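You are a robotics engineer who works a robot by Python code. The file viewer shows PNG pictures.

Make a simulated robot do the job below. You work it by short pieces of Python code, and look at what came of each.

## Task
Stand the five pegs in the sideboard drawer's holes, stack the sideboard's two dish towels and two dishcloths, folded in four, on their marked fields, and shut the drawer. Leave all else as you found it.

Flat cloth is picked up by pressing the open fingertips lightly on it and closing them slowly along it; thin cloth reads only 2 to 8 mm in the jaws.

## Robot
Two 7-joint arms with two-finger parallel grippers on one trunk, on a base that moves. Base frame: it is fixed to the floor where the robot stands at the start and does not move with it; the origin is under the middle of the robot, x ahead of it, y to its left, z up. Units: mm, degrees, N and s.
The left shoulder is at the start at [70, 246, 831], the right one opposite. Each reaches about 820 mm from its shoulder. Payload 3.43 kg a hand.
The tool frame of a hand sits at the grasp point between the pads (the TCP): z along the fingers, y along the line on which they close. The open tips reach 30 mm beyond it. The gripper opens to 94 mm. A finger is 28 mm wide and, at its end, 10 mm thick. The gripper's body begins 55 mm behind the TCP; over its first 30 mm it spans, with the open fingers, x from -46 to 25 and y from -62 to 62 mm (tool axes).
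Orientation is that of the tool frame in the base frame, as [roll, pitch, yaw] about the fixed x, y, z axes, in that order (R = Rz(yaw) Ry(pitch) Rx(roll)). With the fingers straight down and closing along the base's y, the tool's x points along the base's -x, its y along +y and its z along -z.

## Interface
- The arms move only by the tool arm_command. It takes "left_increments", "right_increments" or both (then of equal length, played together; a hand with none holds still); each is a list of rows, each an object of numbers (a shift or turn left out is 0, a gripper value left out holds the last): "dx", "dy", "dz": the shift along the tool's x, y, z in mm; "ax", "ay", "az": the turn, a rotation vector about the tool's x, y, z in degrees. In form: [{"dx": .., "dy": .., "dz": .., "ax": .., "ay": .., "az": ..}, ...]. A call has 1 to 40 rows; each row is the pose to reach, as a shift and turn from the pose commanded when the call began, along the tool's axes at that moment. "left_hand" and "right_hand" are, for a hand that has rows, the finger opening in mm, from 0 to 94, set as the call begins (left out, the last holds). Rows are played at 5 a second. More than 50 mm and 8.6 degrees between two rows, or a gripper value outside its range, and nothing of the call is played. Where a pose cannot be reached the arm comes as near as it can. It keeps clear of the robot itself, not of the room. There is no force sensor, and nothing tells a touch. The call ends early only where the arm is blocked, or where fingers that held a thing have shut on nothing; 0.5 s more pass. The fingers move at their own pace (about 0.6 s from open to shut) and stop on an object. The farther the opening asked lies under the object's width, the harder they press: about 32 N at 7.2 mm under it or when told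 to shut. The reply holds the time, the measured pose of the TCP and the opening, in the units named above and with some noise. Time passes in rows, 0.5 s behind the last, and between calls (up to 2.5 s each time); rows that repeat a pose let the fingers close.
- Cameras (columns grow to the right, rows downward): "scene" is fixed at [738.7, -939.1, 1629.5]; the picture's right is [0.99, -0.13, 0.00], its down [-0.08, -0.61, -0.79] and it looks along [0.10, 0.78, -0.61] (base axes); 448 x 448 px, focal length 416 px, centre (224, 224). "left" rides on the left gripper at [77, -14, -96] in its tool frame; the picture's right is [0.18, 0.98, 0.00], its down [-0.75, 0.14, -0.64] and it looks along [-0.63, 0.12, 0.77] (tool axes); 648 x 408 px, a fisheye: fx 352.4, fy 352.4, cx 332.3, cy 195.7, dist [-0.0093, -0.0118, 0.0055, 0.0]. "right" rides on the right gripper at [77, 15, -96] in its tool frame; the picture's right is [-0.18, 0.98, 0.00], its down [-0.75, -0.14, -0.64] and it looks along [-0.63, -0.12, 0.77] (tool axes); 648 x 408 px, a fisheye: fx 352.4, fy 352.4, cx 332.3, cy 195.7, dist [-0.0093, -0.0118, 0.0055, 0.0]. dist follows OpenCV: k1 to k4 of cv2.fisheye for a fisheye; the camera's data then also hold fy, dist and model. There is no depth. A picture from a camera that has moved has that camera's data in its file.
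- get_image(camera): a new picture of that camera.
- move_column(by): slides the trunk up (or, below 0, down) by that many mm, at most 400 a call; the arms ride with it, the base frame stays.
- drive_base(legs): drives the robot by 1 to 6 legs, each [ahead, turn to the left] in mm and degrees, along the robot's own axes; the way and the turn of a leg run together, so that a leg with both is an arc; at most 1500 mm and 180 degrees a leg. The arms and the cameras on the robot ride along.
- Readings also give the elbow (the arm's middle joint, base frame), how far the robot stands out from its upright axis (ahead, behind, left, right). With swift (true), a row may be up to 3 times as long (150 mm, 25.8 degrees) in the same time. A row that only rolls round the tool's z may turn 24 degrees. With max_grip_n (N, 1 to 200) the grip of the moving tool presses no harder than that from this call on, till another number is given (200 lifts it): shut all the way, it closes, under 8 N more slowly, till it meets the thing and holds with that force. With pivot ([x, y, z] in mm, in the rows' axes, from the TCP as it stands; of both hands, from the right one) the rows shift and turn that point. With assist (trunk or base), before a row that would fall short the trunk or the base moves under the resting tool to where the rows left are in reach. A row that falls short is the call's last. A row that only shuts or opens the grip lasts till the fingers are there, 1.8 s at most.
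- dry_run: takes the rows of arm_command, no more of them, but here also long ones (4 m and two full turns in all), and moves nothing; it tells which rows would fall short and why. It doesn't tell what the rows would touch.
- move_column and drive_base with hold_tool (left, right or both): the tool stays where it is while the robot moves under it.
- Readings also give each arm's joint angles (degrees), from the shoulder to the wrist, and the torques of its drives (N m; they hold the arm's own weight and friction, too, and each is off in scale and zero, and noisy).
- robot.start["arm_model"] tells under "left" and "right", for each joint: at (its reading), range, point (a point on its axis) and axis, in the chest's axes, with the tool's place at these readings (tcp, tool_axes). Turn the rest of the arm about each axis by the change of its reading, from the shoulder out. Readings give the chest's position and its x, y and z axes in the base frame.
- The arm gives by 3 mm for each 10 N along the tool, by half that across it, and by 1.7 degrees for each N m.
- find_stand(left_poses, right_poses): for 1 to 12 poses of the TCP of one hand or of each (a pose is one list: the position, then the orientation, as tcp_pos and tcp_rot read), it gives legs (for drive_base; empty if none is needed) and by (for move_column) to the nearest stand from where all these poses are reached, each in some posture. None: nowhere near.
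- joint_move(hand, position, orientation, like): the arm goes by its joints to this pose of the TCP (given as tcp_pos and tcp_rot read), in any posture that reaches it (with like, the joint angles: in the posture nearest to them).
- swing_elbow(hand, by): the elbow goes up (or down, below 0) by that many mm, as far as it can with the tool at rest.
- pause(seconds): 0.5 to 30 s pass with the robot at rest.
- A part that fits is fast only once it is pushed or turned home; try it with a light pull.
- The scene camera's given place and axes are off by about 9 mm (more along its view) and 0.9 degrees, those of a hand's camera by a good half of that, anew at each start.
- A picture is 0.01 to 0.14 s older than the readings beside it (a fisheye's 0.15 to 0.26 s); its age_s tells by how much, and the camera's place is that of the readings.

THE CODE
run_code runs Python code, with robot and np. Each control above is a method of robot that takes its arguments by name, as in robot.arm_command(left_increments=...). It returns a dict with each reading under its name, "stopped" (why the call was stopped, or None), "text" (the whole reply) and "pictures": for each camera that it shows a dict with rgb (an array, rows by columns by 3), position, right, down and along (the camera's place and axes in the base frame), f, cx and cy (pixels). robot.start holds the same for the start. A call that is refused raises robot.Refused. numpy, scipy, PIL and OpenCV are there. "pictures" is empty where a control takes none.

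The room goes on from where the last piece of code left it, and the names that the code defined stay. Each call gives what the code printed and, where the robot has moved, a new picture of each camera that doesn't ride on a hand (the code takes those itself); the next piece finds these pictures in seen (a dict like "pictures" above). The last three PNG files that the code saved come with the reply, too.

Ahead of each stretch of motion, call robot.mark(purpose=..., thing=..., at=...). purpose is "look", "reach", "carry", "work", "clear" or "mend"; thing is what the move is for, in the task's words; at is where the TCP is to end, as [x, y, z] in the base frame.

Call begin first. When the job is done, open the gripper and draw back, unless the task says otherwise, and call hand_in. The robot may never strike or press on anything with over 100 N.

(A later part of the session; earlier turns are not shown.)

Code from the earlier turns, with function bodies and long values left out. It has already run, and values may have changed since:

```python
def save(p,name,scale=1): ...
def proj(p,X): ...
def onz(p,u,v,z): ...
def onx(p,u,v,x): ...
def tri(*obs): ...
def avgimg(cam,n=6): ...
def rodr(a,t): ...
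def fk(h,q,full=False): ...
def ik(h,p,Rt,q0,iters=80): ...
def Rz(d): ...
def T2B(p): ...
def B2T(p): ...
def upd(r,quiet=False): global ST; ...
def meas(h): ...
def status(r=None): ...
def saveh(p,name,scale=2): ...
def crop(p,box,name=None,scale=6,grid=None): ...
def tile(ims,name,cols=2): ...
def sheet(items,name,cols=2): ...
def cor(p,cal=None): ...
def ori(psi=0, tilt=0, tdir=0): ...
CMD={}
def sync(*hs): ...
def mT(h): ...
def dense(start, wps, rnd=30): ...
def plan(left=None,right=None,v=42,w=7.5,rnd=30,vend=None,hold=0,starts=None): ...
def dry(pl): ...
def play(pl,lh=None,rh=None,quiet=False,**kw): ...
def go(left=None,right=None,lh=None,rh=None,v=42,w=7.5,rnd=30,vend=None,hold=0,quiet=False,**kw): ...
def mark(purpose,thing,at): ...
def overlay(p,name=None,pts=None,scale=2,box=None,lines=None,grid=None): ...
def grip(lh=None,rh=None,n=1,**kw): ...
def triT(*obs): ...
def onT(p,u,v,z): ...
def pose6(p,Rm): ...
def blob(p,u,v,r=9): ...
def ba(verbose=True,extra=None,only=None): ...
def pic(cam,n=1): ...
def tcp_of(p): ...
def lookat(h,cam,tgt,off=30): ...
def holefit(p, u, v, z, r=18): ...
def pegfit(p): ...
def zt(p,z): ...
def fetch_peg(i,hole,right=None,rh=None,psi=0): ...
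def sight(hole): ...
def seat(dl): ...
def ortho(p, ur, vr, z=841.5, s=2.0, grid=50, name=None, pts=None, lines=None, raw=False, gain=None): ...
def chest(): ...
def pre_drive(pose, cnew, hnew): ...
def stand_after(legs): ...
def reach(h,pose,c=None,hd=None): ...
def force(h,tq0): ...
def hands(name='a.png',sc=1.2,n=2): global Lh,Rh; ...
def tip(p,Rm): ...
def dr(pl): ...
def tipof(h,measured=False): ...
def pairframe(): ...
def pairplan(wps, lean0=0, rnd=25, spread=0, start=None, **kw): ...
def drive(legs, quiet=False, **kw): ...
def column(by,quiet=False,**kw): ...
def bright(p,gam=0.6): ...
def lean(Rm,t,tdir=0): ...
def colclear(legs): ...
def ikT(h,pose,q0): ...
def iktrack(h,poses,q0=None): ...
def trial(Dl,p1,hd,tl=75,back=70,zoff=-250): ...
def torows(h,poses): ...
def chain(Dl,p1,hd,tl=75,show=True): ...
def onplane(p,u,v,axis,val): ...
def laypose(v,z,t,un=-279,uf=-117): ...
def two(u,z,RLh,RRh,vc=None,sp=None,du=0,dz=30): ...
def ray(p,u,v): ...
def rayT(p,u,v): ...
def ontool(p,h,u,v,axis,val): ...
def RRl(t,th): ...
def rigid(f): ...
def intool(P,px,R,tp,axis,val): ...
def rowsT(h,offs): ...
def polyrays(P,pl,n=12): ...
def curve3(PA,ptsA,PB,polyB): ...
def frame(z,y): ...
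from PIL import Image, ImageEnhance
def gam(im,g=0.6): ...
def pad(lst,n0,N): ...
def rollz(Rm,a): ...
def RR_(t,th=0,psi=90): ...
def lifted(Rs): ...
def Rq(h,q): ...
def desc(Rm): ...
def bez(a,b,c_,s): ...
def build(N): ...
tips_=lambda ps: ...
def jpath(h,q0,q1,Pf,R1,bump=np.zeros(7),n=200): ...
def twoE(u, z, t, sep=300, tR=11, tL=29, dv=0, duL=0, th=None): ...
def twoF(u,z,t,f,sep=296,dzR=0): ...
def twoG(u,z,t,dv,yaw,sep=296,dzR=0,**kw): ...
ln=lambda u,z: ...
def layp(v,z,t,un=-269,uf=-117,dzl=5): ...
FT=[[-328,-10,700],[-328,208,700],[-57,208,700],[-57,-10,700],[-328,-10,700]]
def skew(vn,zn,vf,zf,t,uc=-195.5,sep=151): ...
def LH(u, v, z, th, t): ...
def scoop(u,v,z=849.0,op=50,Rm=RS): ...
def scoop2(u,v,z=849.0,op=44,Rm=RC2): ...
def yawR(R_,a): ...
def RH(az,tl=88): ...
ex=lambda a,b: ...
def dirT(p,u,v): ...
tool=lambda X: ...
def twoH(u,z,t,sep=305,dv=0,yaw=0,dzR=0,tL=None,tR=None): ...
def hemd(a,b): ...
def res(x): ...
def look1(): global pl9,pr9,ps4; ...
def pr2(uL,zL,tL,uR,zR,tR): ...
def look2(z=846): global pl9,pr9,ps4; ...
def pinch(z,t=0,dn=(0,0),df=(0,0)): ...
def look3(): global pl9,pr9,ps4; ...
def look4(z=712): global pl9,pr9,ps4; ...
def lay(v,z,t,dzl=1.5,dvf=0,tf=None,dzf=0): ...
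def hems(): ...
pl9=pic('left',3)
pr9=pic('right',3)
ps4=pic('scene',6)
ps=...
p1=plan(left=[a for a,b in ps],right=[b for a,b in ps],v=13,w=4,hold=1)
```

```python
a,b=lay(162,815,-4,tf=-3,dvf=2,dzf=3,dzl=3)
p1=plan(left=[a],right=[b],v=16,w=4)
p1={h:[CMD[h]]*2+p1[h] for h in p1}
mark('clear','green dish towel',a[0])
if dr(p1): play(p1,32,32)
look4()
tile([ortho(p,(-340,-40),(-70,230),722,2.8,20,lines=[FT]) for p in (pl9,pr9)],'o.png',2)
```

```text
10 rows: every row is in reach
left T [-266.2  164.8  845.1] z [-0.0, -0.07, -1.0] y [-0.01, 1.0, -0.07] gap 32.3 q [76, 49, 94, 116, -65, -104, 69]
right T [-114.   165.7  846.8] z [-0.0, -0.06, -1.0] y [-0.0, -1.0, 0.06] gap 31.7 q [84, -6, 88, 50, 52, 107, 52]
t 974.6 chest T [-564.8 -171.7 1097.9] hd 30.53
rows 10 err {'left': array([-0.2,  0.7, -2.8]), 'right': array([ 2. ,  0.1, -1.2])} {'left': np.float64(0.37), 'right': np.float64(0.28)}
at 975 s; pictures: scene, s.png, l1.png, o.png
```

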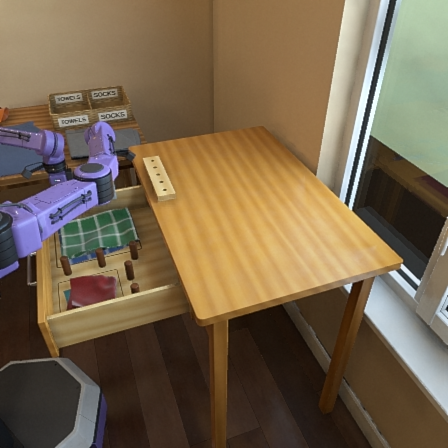

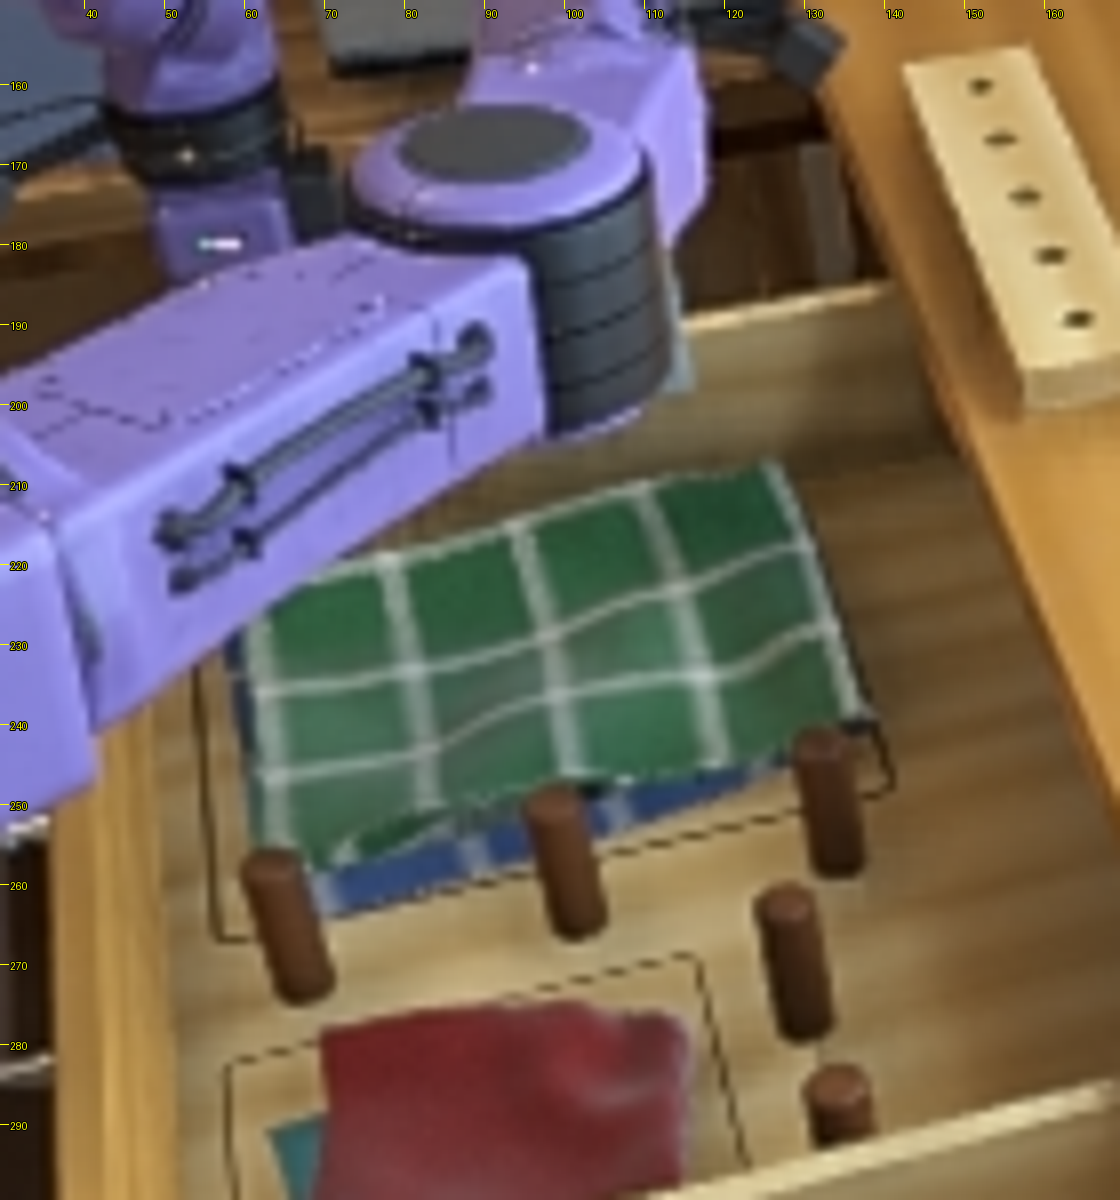

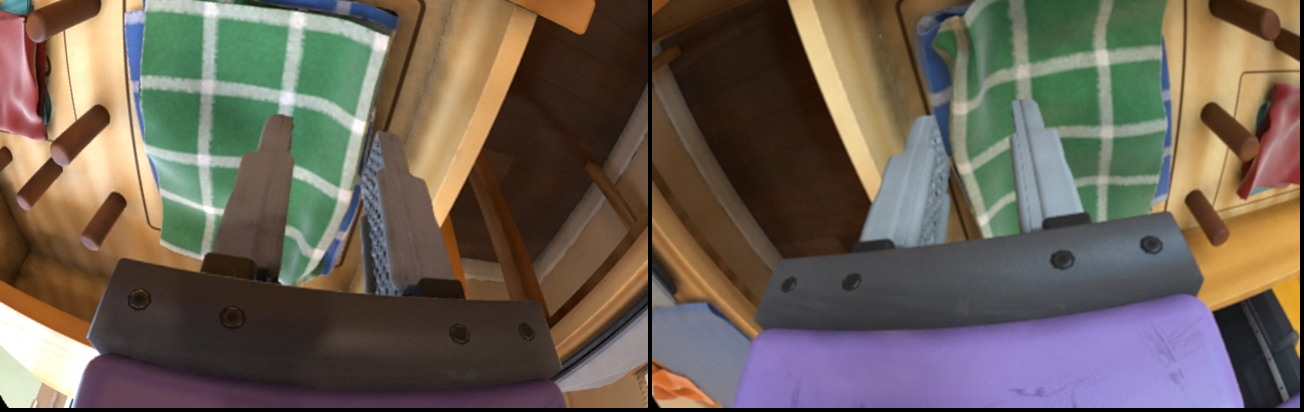

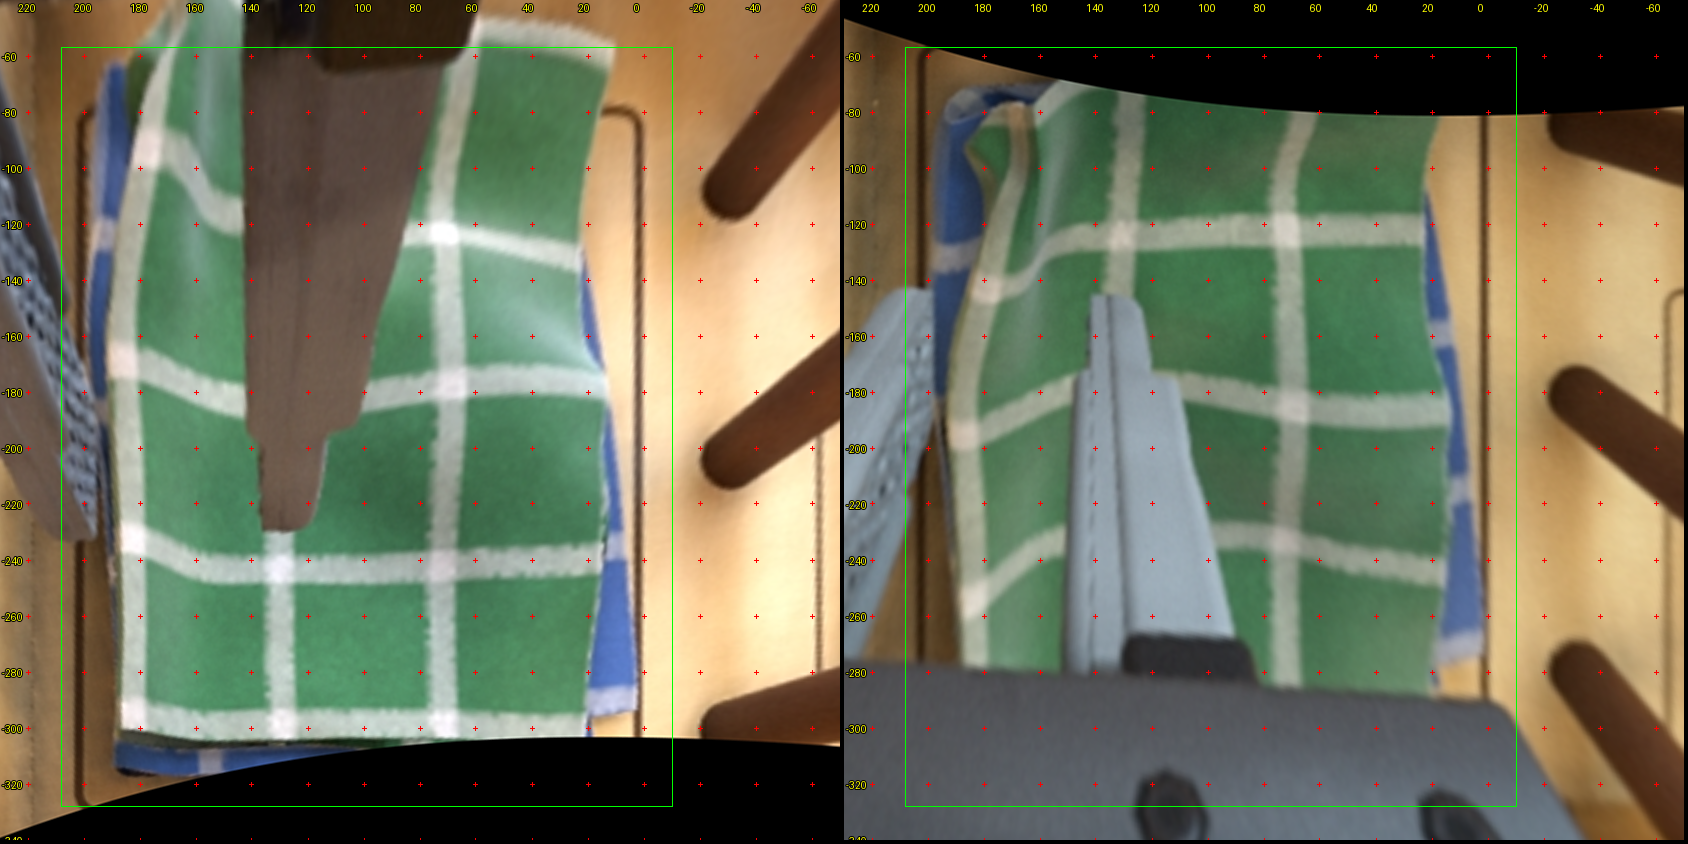

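```python
def triO(pa,qa,pb,qb,z):
    ua=proj(cor(pa),T2B([qa[0],qa[1],z]));ub=proj(cor(pb),T2B([qb[0],qb[1],z]))
    return triT((pa,*ua),(pb,*ub))
for nm,qa,qb in [('ridge-120',(-93,177),(-142,179)),('ridge-180',(-168,186),(-195,187)),('ridge-240',(-232,183),(-255,184)),('m-120',(-123,71),(-122,72)),('m-180',(-176,66),(-186,68)),('m-240',(-241,72),(-234,72)),('h-120',(-130,22),(-122,21)),('h-180',(-177,14),(-187,13)),('h-240',(-238,15),(-245,15))]:
    print(nm,triO(pl9,qa,pr9,qb,722))
pl9=pic('left',3);pr9=pic('right',3);ps4=pic('scene',6)
tile([ortho(p,(-340,-40),(-70,230),722,2.8,20,lines=[FT]) for p in (pl9,pr9)],'o.png',2)
gam(crop(pr9,(230,0,450,200),None,7,10),0.7).save('r1.png')
gam(crop(pl9,(220,0,440,300),None,5,10),0.7).save('l1.png')
```

```text
ridge-120 (array([-128.2,  175. ,  752.7]), [0.8, 0.8])
ridge-180 (array([-182.7,  184. ,  740.2]), [0.5, 0.5])
ridge-240 (array([-240.2,  181.6,  737.8]), [0.5, 0.5])
m-120 (array([-122.4,   71.2,  721.2]), [0.5, 0.5])
m-180 (array([-181.7,   69.8,  729.1]), [0.8, 0.8])
m-240 (array([-238.5,   70. ,  716.7]), [0.1, 0.1])
h-120 (array([-124.1,   18. ,  716.1]), [0.3, 0.3])
h-180 (array([-182.3,   18. ,  729.1]), [0.5, 0.5])
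h-240 (array([-240.5,   18.2,  727.1]), [0.1, 0.1])
at 975 s; pictures: o.png, r1.png, l1.png
```

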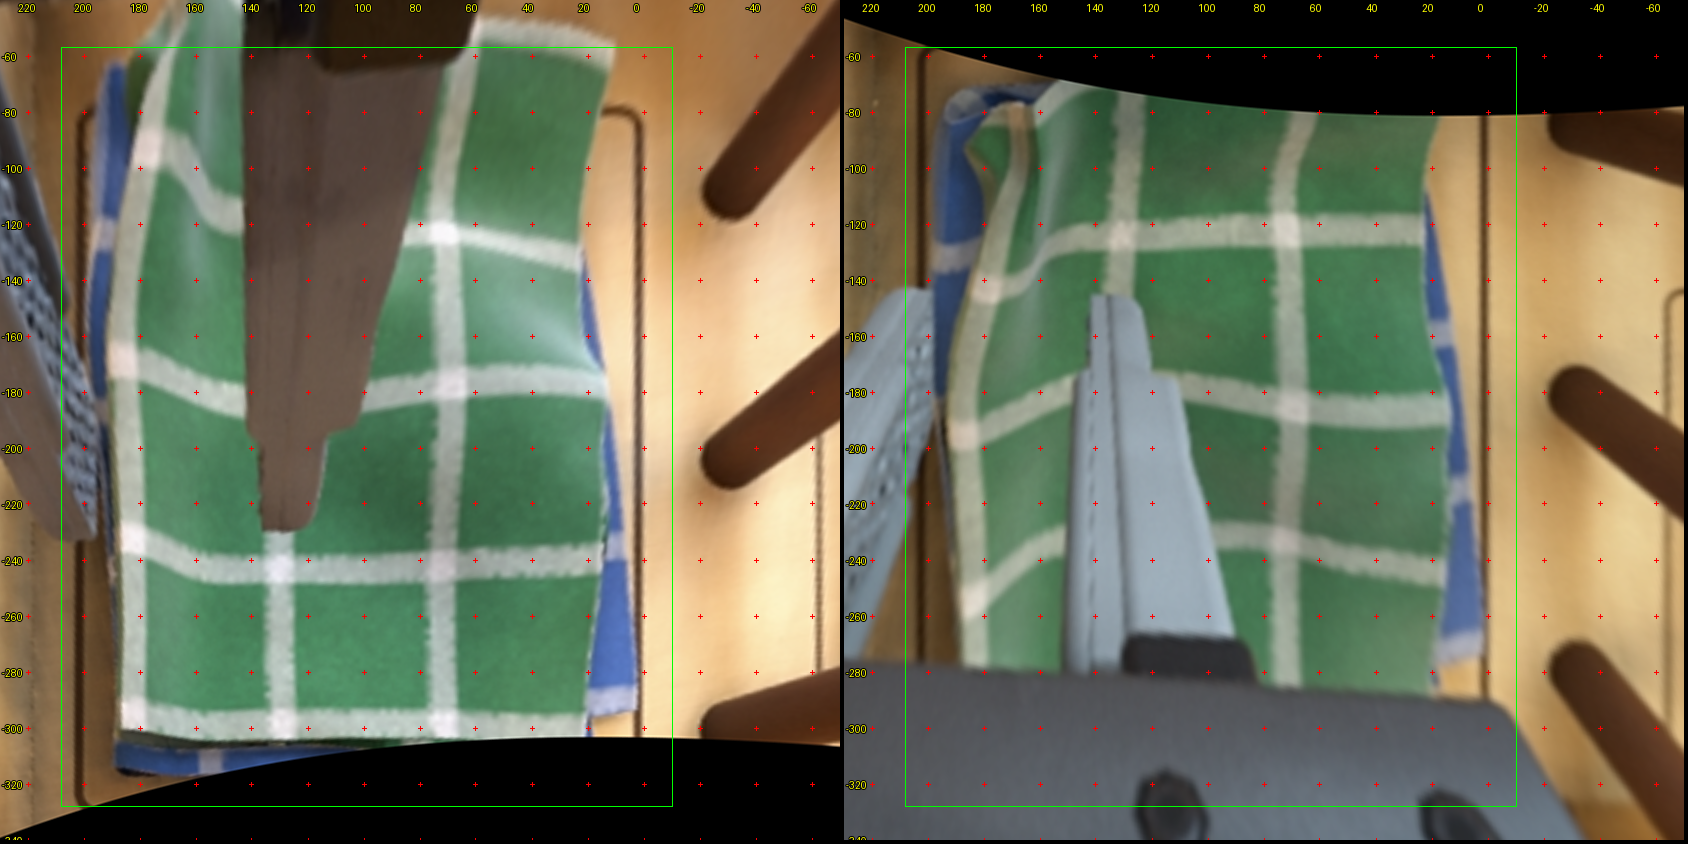

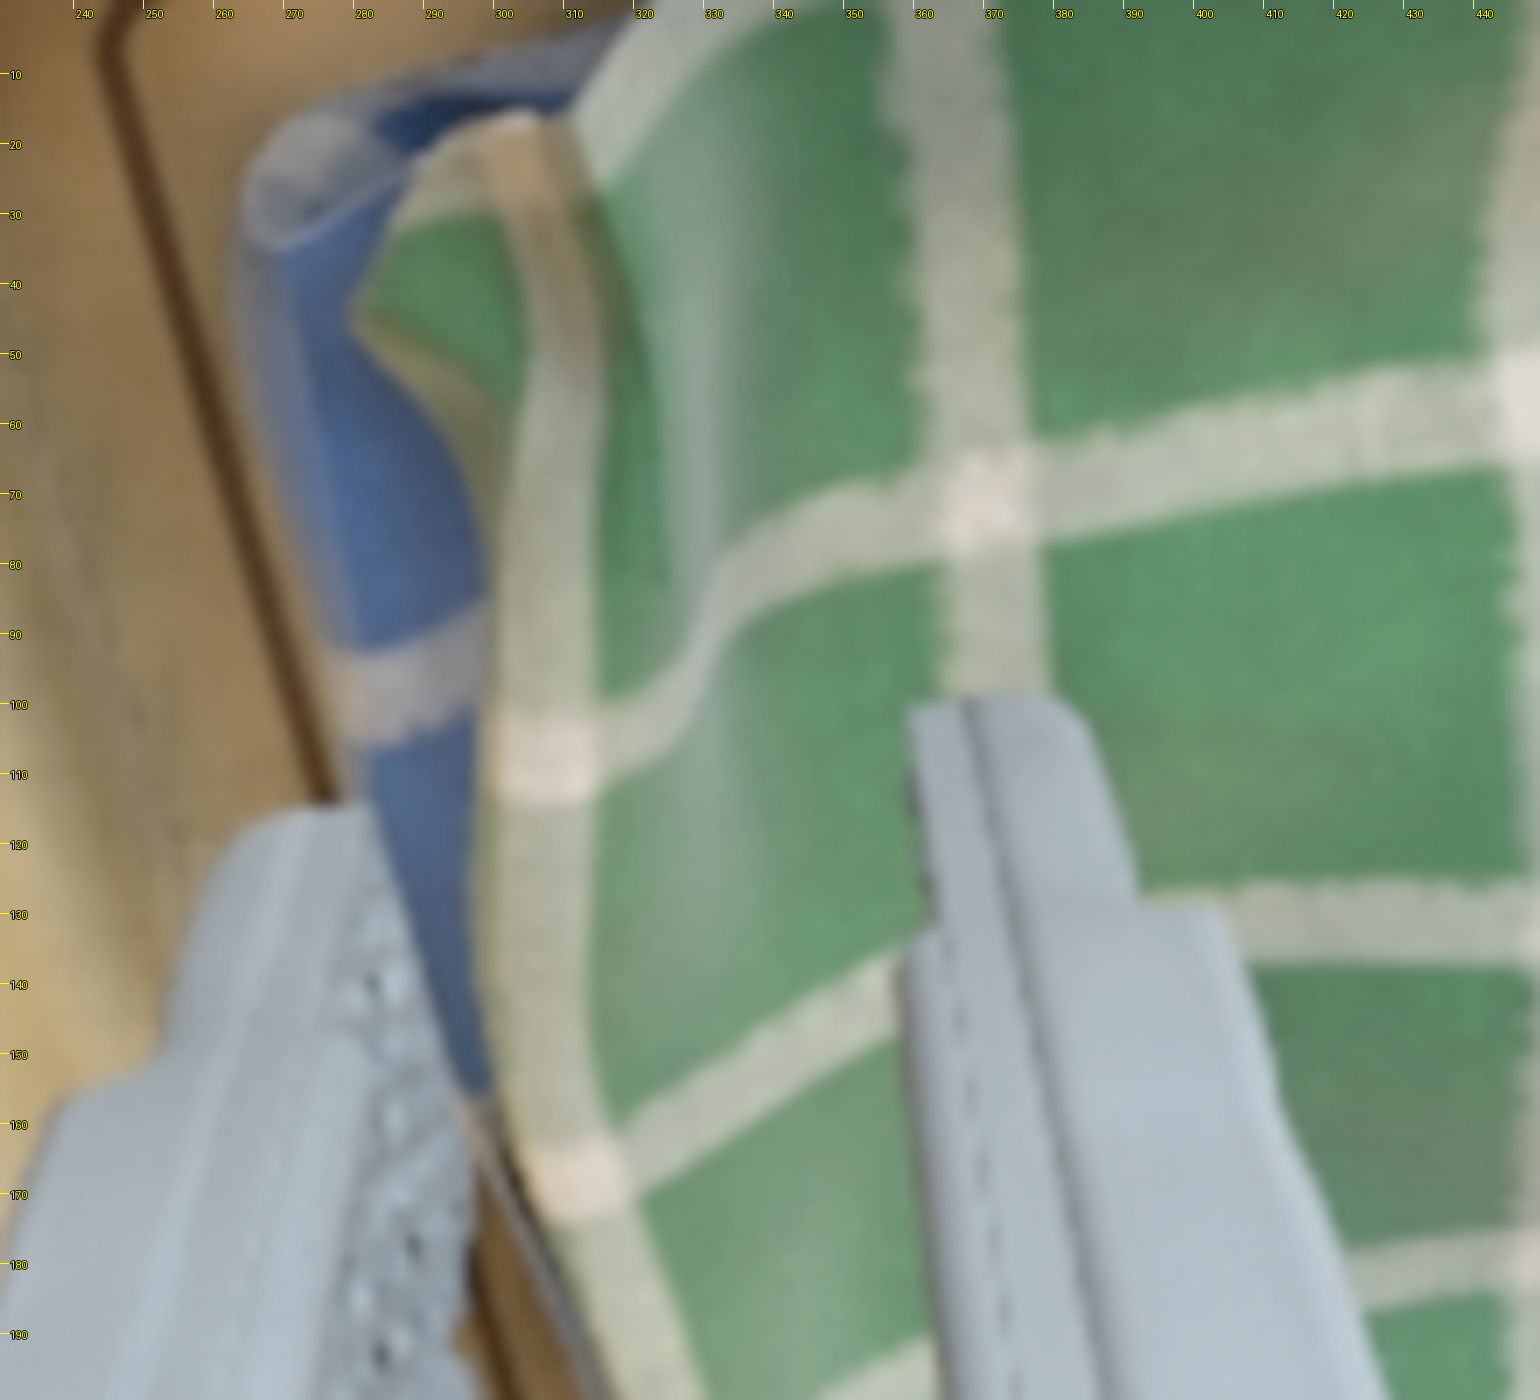

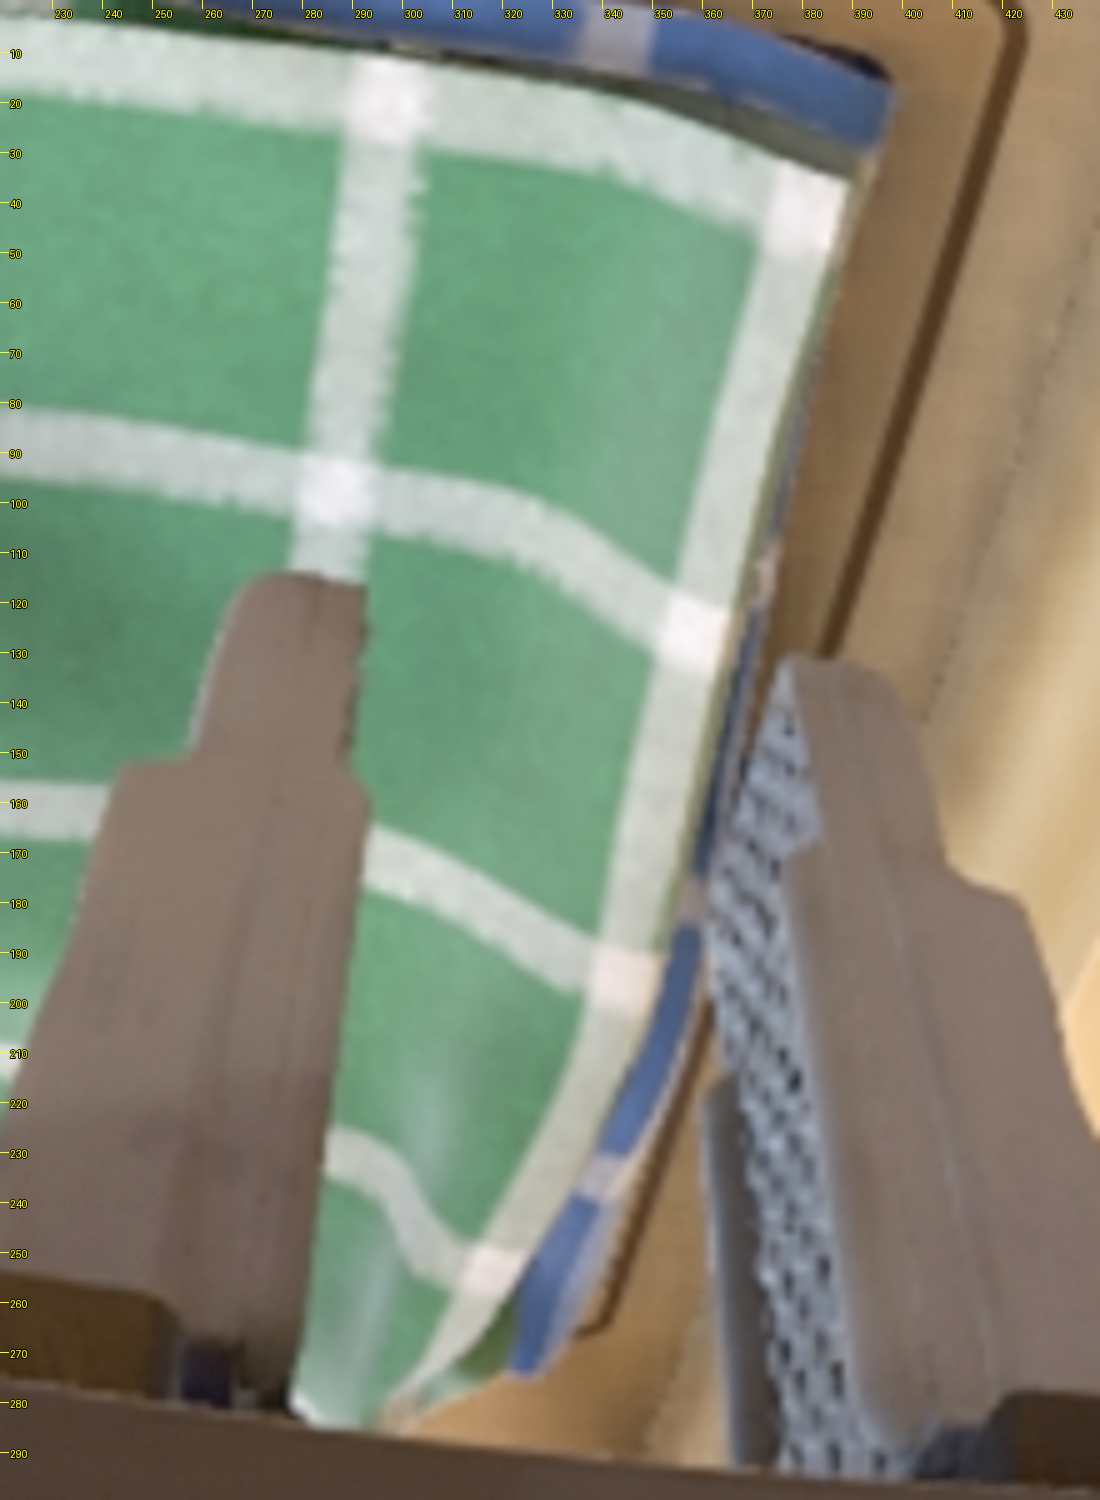

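```python
Rr_=ori(180,11,25);Rl_=ori(0,0,0)
Rp=[tip((-106,143,782),ori(180,7,25)),tip((-97,147,752),Rr_),tip((-97,178,747),Rr_),tip((-97,180,728),Rr_)]
Lp=[tip((-256,165,790),Rl_),tip((-248,170,765),Rl_),tip((-246,177,750),Rl_),tip((-246,178,725),Rl_)]
for p in Rp:
    cam=p[0]+p[1]@[77,15,-96];print(tips_(p),'cam',cam.round(),'body+v',(p[0]+p[1]@[25,-62,-55]).round(),reach('right',p))
p1=plan(left=Lp,right=Rp,v=12,w=3,rnd=8,vend=4,hold=2)
up=[tip((-262,160,850),ori(0,0,0)),tip((-112,160,850),ori(180,6,25))]
p2=plan(left=[tip((-247,177,765),Rl_),up[0]],right=[tip((-99,179,768),Rr_),up[1]],v=24,starts={'left':Lp[-1],'right':Rp[-1]})
print(len(p1['left']),[tips_(p).round().tolist() for p in p1['right']])
print(dr({h:p1[h]+p2[h] for h in p1}))
```

```text
[-106.  143.  782.] cam [-43. 121. 915.] body+v [-91. 200. 872.] (549, [528.0, 41.0, -98.0])
[-97. 147. 752.] cam [-43. 121. 888.] body+v [-88. 202. 845.] (552, [523.0, 41.0, -130.0])
[-97. 178. 747.] cam [-43. 152. 883.] body+v [-88. 233. 840.] (580, [539.0, 68.0, -135.0])
[-97. 180. 728.] cam [-43. 154. 864.] body+v [-88. 235. 821.] (586, [540.0, 69.0, -154.0])
15 [[-115.0, 162.0, 814.0], [-113.0, 157.0, 806.0], [-110.0, 152.0, 797.0], [-107.0, 146.0, 787.0], [-104.0, 144.0, 776.0], [-101.0, 145.0, 765.0], [-98.0, 148.0, 754.0], [-97.0, 158.0, 750.0], [-97.0, 170.0, 748.0], [-97.0, 178.0, 743.0], [-97.0, 179.0, 736.0], [-97.0, 180.0, 731.0], [-97.0, 180.0, 728.0], [-97.0, 180.0, 728.0], [-97.0, 180.0, 728.0]]
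23 rows: every row is in reach
True
at 975 s; pictures: scene
```

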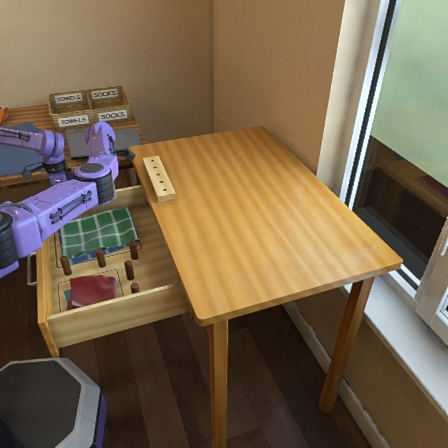

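```python
mark('work','green dish towel',Rp[-1][0])
play(p1,0,0)
mark('clear','green dish towel',up[1][0])
play(p2)
look4()
tile([ortho(p,(-340,-40),(-70,230),722,2.8,20,lines=[FT]) for p in (pl9,pr9)],'o.png',2)
```

```text
left T [-246.5  178.7  752.5] z [0.0, 0.0, -1.0] y [-0.01, 1.0, 0.0] gap 0.0 q [68, 43, 90, 106, -81, -96, 63]
right T [-100.4  177.5  756.4] z [0.17, 0.08, -0.98] y [0.01, -1.0, -0.08] gap 0.0 q [74, -5, 87, 52, 42, 88, 65]
t 977.7 chest T [-564.9 -171.7 1097.6] hd 30.53
rows 15 err {'left': array([-0.5,  0.7, -2.5]), 'right': array([ 1.8, -0. , -1. ])} {'left': np.float64(0.32), 'right': np.float64(0.15)}
left T [-261.8  160.8  877.2] z [0.0, 0.0, -1.0] y [-0.01, 1.0, 0.0] gap 0.0 q [81, 47, 94, 117, -61, -110, 76]
right T [-113.4  158.8  879.1] z [0.1, 0.05, -0.99] y [-0.0, -1.0, -0.05] gap 0.0 q [86, 2, 91, 66, 47, 105, 61]
t 979.8 chest T [-564.9 -171.7 1097.9] hd 30.53
rows 8 err {'left': array([ 0.2,  0.8, -2.8]), 'right': array([ 1.5,  0.1, -0.7])} {'left': np.float64(0.32), 'right': np.float64(0.24)}
at 980 s; pictures: scene, s.png, l1.png, o.png
```

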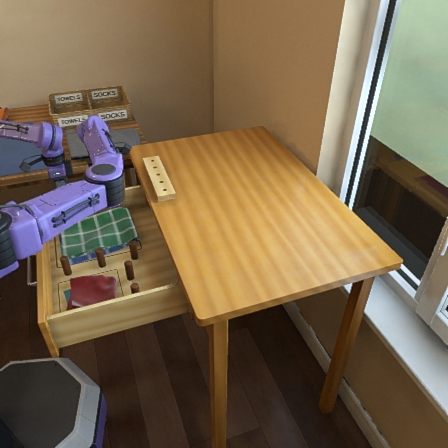

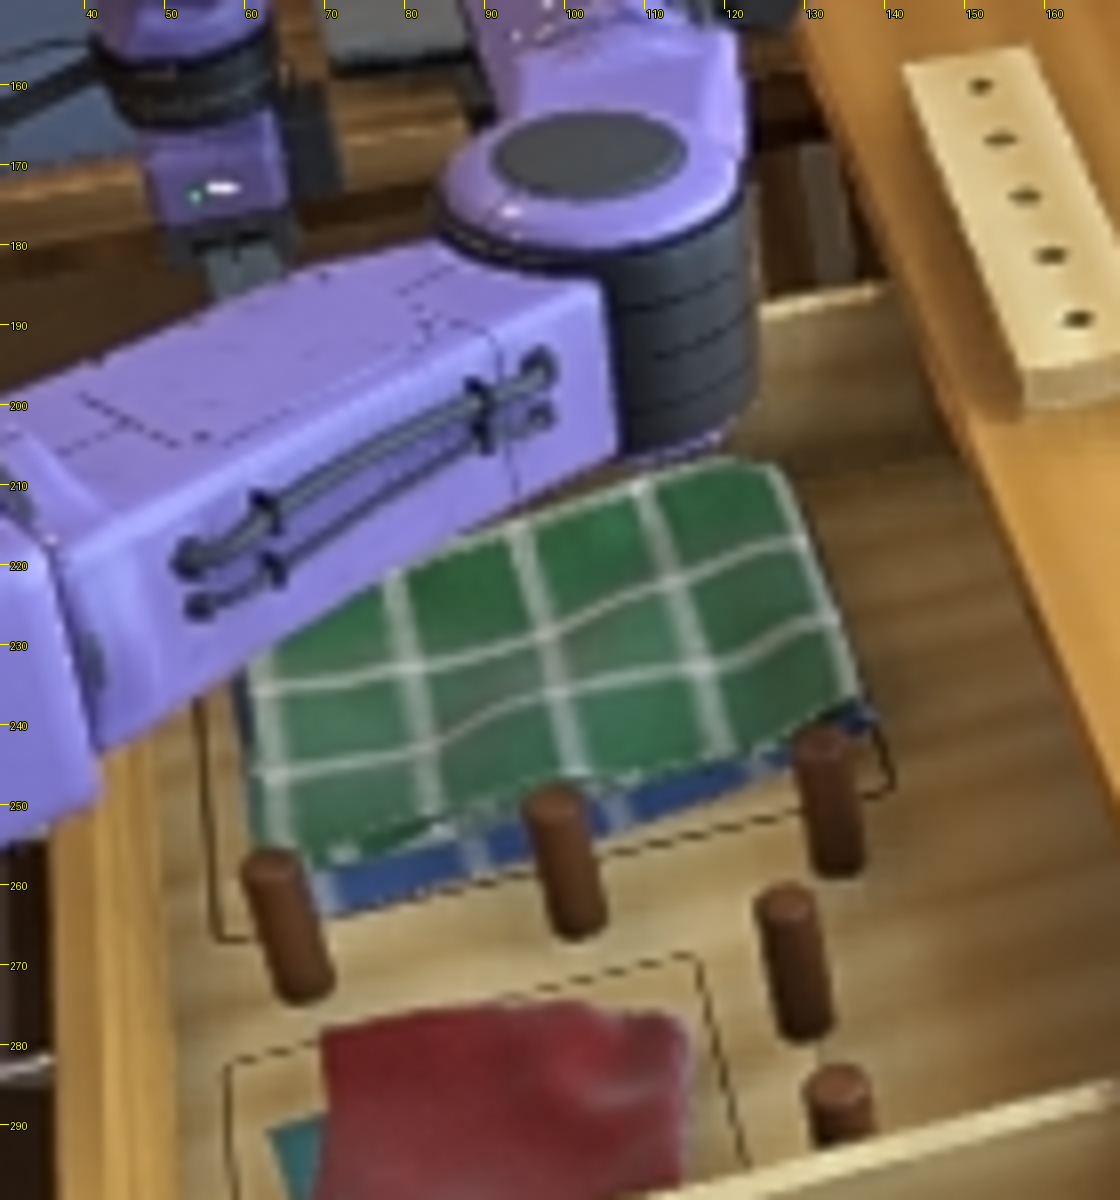

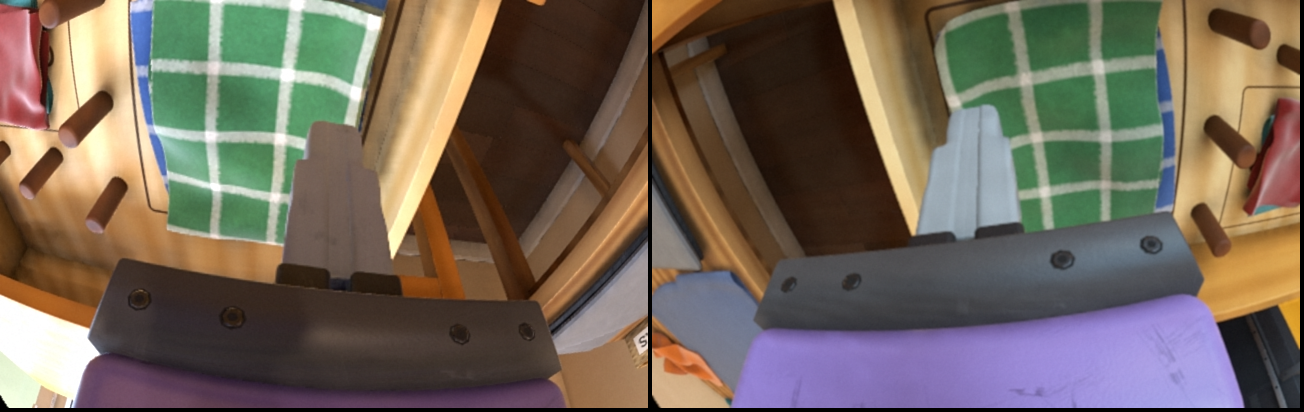

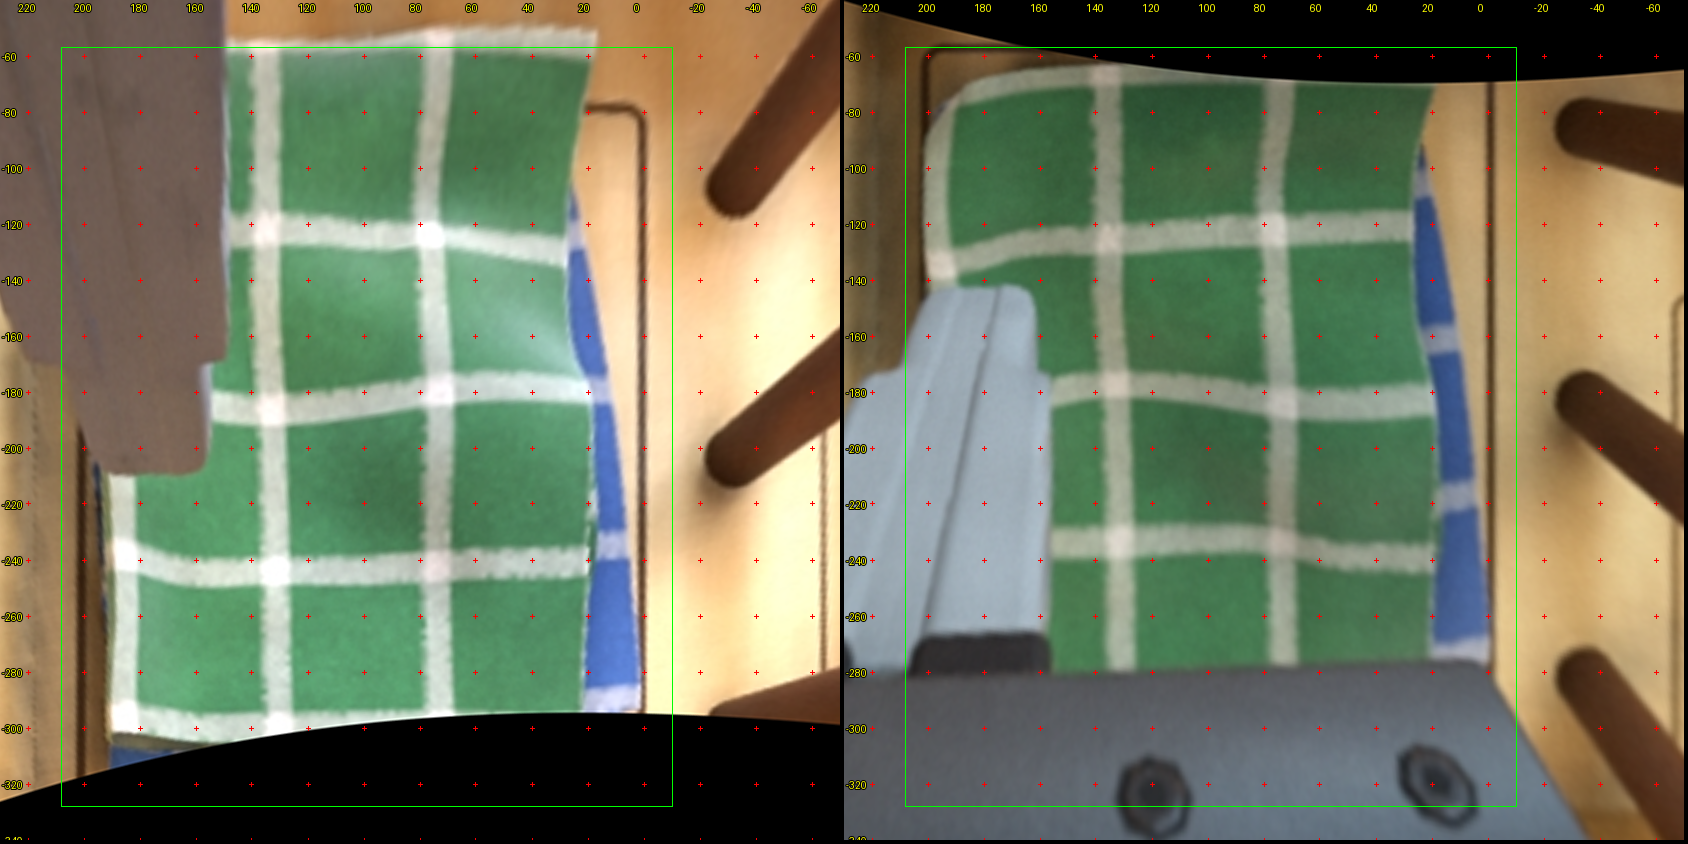

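```python
def push(uc,t,v=-10,zc=786):
    # the leading corner of the shut fingertips is at (uc,v,zc)
    return tip((uc-14*np.cos(np.radians(t)),v,zc-14*np.sin(np.radians(t))),ori(0,t,0))
Lp=[tip((-345,90,862),ori(0,2,0)),tip((-391,5,850),ori(0,4,0)),push(-376,5)]
Rp=[tip((-120,40,915),ori(180,3,25)),tip((-135,-110,950),ori(180,0,0)),tip((-150,-215,955),ori(180,0,0))]
p1=plan(left=Lp,right=Rp,v=34,w=6,rnd=30)
PP=[push(-300,14),push(-200,27),push(-100,38),push(1,45)]
p2=plan(left=PP,v=20,w=4,vend=3,hold=2,starts={'left':Lp[-1]})
print([reach('left',p) for p in Lp+PP])
print(dr(p1))
print(dr({'left':p1['left'][::2]+p2['left'],'right':p1['right'][::2]+[p1['right'][-1]]*len(p2['left'])}))
print(iktrack('left',Lp+PP))
print([tips_(p).round().tolist() for p in p1['left']])
```

```text
[(278, [316.0, 118.0, -16.0]), (236, [226.0, 72.0, -28.0]), (255, [216.0, 60.0, -94.0]), (295, [253.0, 39.0, -102.0]), (351, [300.0, 11.0, -122.0]), (419, [356.0, -22.0, -147.0]), (501, [427.0, -64.0, -166.0])]
14 rows: left hand would fall short: row 8, 9, 10, 11, 12, 13, 14 (row 8: joint 4 at its end (1 is at the shoulder); short by 11.0 mm and 0.0 degrees; another posture of the arm reaches the last pose; with assist the robot looks for a place from which the rows are in reach)
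False
30 rows: left hand would fall short: row 5, 6, 7 (row 5: joint 4 at its end (1 is at the shoulder); short by 30.0 mm and 0.0 degrees; another posture of the arm reaches the last pose; with assist the robot looks for a place from which the rows are in reach)
False
[([84, 51, 92, 139, -61, -110, 93], 0), ([82, 33, 89, 142, -61, -114, 116], 19), ([71, 32, 81, 142, -83, -111, 116], 6), ([68, 31, 85, 135, -94, -107, 109], 0), ([65, 26, 88, 123, -112, -97, 98], 0), ([63, 19, 90, 107, -127, -83, 89], 0), ([65, 8, 91, 85, -135, -68, 79], 0)]
[[-271.0, 152.0, 851.0], [-287.0, 139.0, 854.0], [-307.0, 122.0, 857.0], [-327.0, 105.0, 859.0], [-344.0, 86.0, 860.0], [-356.0, 70.0, 859.0], [-366.0, 52.0, 857.0], [-376.0, 34.0, 854.0], [-384.0, 17.0, 849.0], [-389.0, 5.0, 838.0], [-391.0, -2.0, 821.0], [-390.0, -6.0, 804.0], [-390.0, -8.0, 792.0], [-390.0, -10.0, 785.0]]
at 980 s; pictures: scene
```

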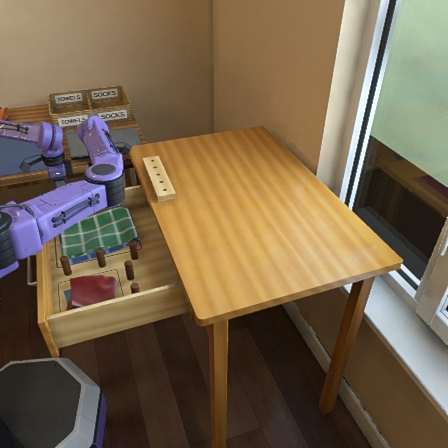

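```python
def push(uc,t,v=-15,zc=786):
    return tip((uc-14*np.cos(np.radians(t)),v,zc-14*np.sin(np.radians(t))),ori(180,t,0))
Rp=[tip((-140,30,875),ori(180,3,25)),tip((-290,-15,875),ori(180,0,0)),tip((-392,-15,850),ori(180,0,0)),push(-377,3)]
Lp=[tip((-255,190,890),ori(0,0,0)),tip((-245,215,925),ori(0,0,0)),tip((-240,235,950),ori(0,0,0)),tip((-240,250,965),ori(0,0,0))]
p1=plan(left=Lp,right=Rp,v=36,w=6,rnd=35)
PP=[push(-300,12),push(-200,25),push(-100,37),push(1,45)]
p2=plan(right=PP,v=20,w=4,vend=3,hold=2,starts={'right':Rp[-1]})
print([reach('right',p) for p in Rp+PP])
print(dr(p1))
print(dr({'right':p1['right'][::2]+p2['right'],'left':p1['left'][::2]+[p1['left'][-1]]*len(p2['right'])}))
print(iktrack('right',Rp+PP))
print([tips_(p).round().tolist() for p in p1['right']])
```

```text
[(438, [457.0, -41.0, -3.0]), (345, [316.0, -5.0, -3.0]), (334, [229.0, 47.0, -28.0]), (347, [220.0, 52.0, -93.0]), (348, [257.0, 31.0, -100.0]), (361, [303.0, 3.0, -118.0]), (388, [356.0, -28.0, -145.0]), (430, [425.0, -68.0, -166.0])]
15 rows: every row is in reach
True
31 rows: every row is in reach
True
[([87, 28, 93, 103, 48, 112, 69], 0), ([83, 24, 95, 125, 46, 117, 91], 0), ([78, 9, 91, 127, 40, 119, 108], 0), ([74, 8, 81, 124, 32, 113, 111], 0), ([81, 14, 78, 124, 30, 113, 105], 0), ([88, 19, 70, 121, 24, 112, 100], 0), ([92, 22, 63, 115, 16, 108, 97], 0), ([92, 26, 60, 105, 12, 100, 93], 0)]
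[[-115.0, 145.0, 853.0], [-121.0, 119.0, 858.0], [-128.0, 86.0, 864.0], [-136.0, 53.0, 870.0], [-157.0, 27.0, 874.0], [-189.0, 15.0, 875.0], [-222.0, 5.0, 875.0], [-255.0, -4.0, 875.0], [-288.0, -12.0, 873.0], [-322.0, -15.0, 867.0], [-355.0, -15.0, 859.0], [-385.0, -15.0, 845.0], [-391.0, -15.0, 818.0], [-391.0, -15.0, 797.0], [-391.0, -15.0, 785.0]]
at 980 s; pictures: scene
```

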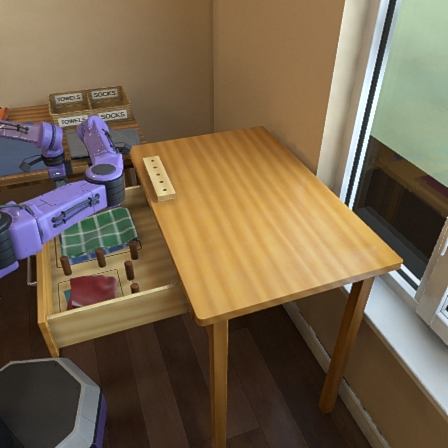

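```python
Rp[2]=tip((-396,-15,852),ori(180,0,0));Rp[3]=push(-380,3)
p1=plan(left=Lp,right=Rp,v=36,w=6,rnd=35)
if dr(p1):
    mark('reach','sideboard drawer',Rp[-1][0])
    play(p1,lh=70)
ps4=pic('scene',6);pl9=pic('left',2);pr9=pic('right',2)
crop(ps4,(20,170,200,350),'s.png',7,20)
tile([Image.fromarray(pl9['rgb']),Image.fromarray(pr9['rgb'])],'l1.png',2)
tile([ortho(p,(-380,-20),(-310,250),708,1.7,20,lines=[FT]) for p in (pl9,ps4)],'o.png',2)
```

```text
15 rows: every row is in reach
left T [-240.1  250.4  992.4] z [0.0, 0.0, -1.0] y [-0.01, 1.0, 0.0] gap 69.7 q [94, 50, 98, 104, -41, -125, 68]
right T [-394.5  -14.7  813.7] z [0.05, 0.0, -1.0] y [0.0, -1.0, -0.0] gap 0.0 q [73, 8, 81, 124, 31, 114, 110]
t 983.4 chest T [-564.9 -171.7 1100.5] hd 30.53
rows 15 err {'left': array([-0.1,  0.4, -2.6]), 'right': array([ 1. ,  0.3, -1.5])} {'left': np.float64(0.32), 'right': np.float64(0.2)}
at 983 s; pictures: scene, s.png, l1.png, o.png
```

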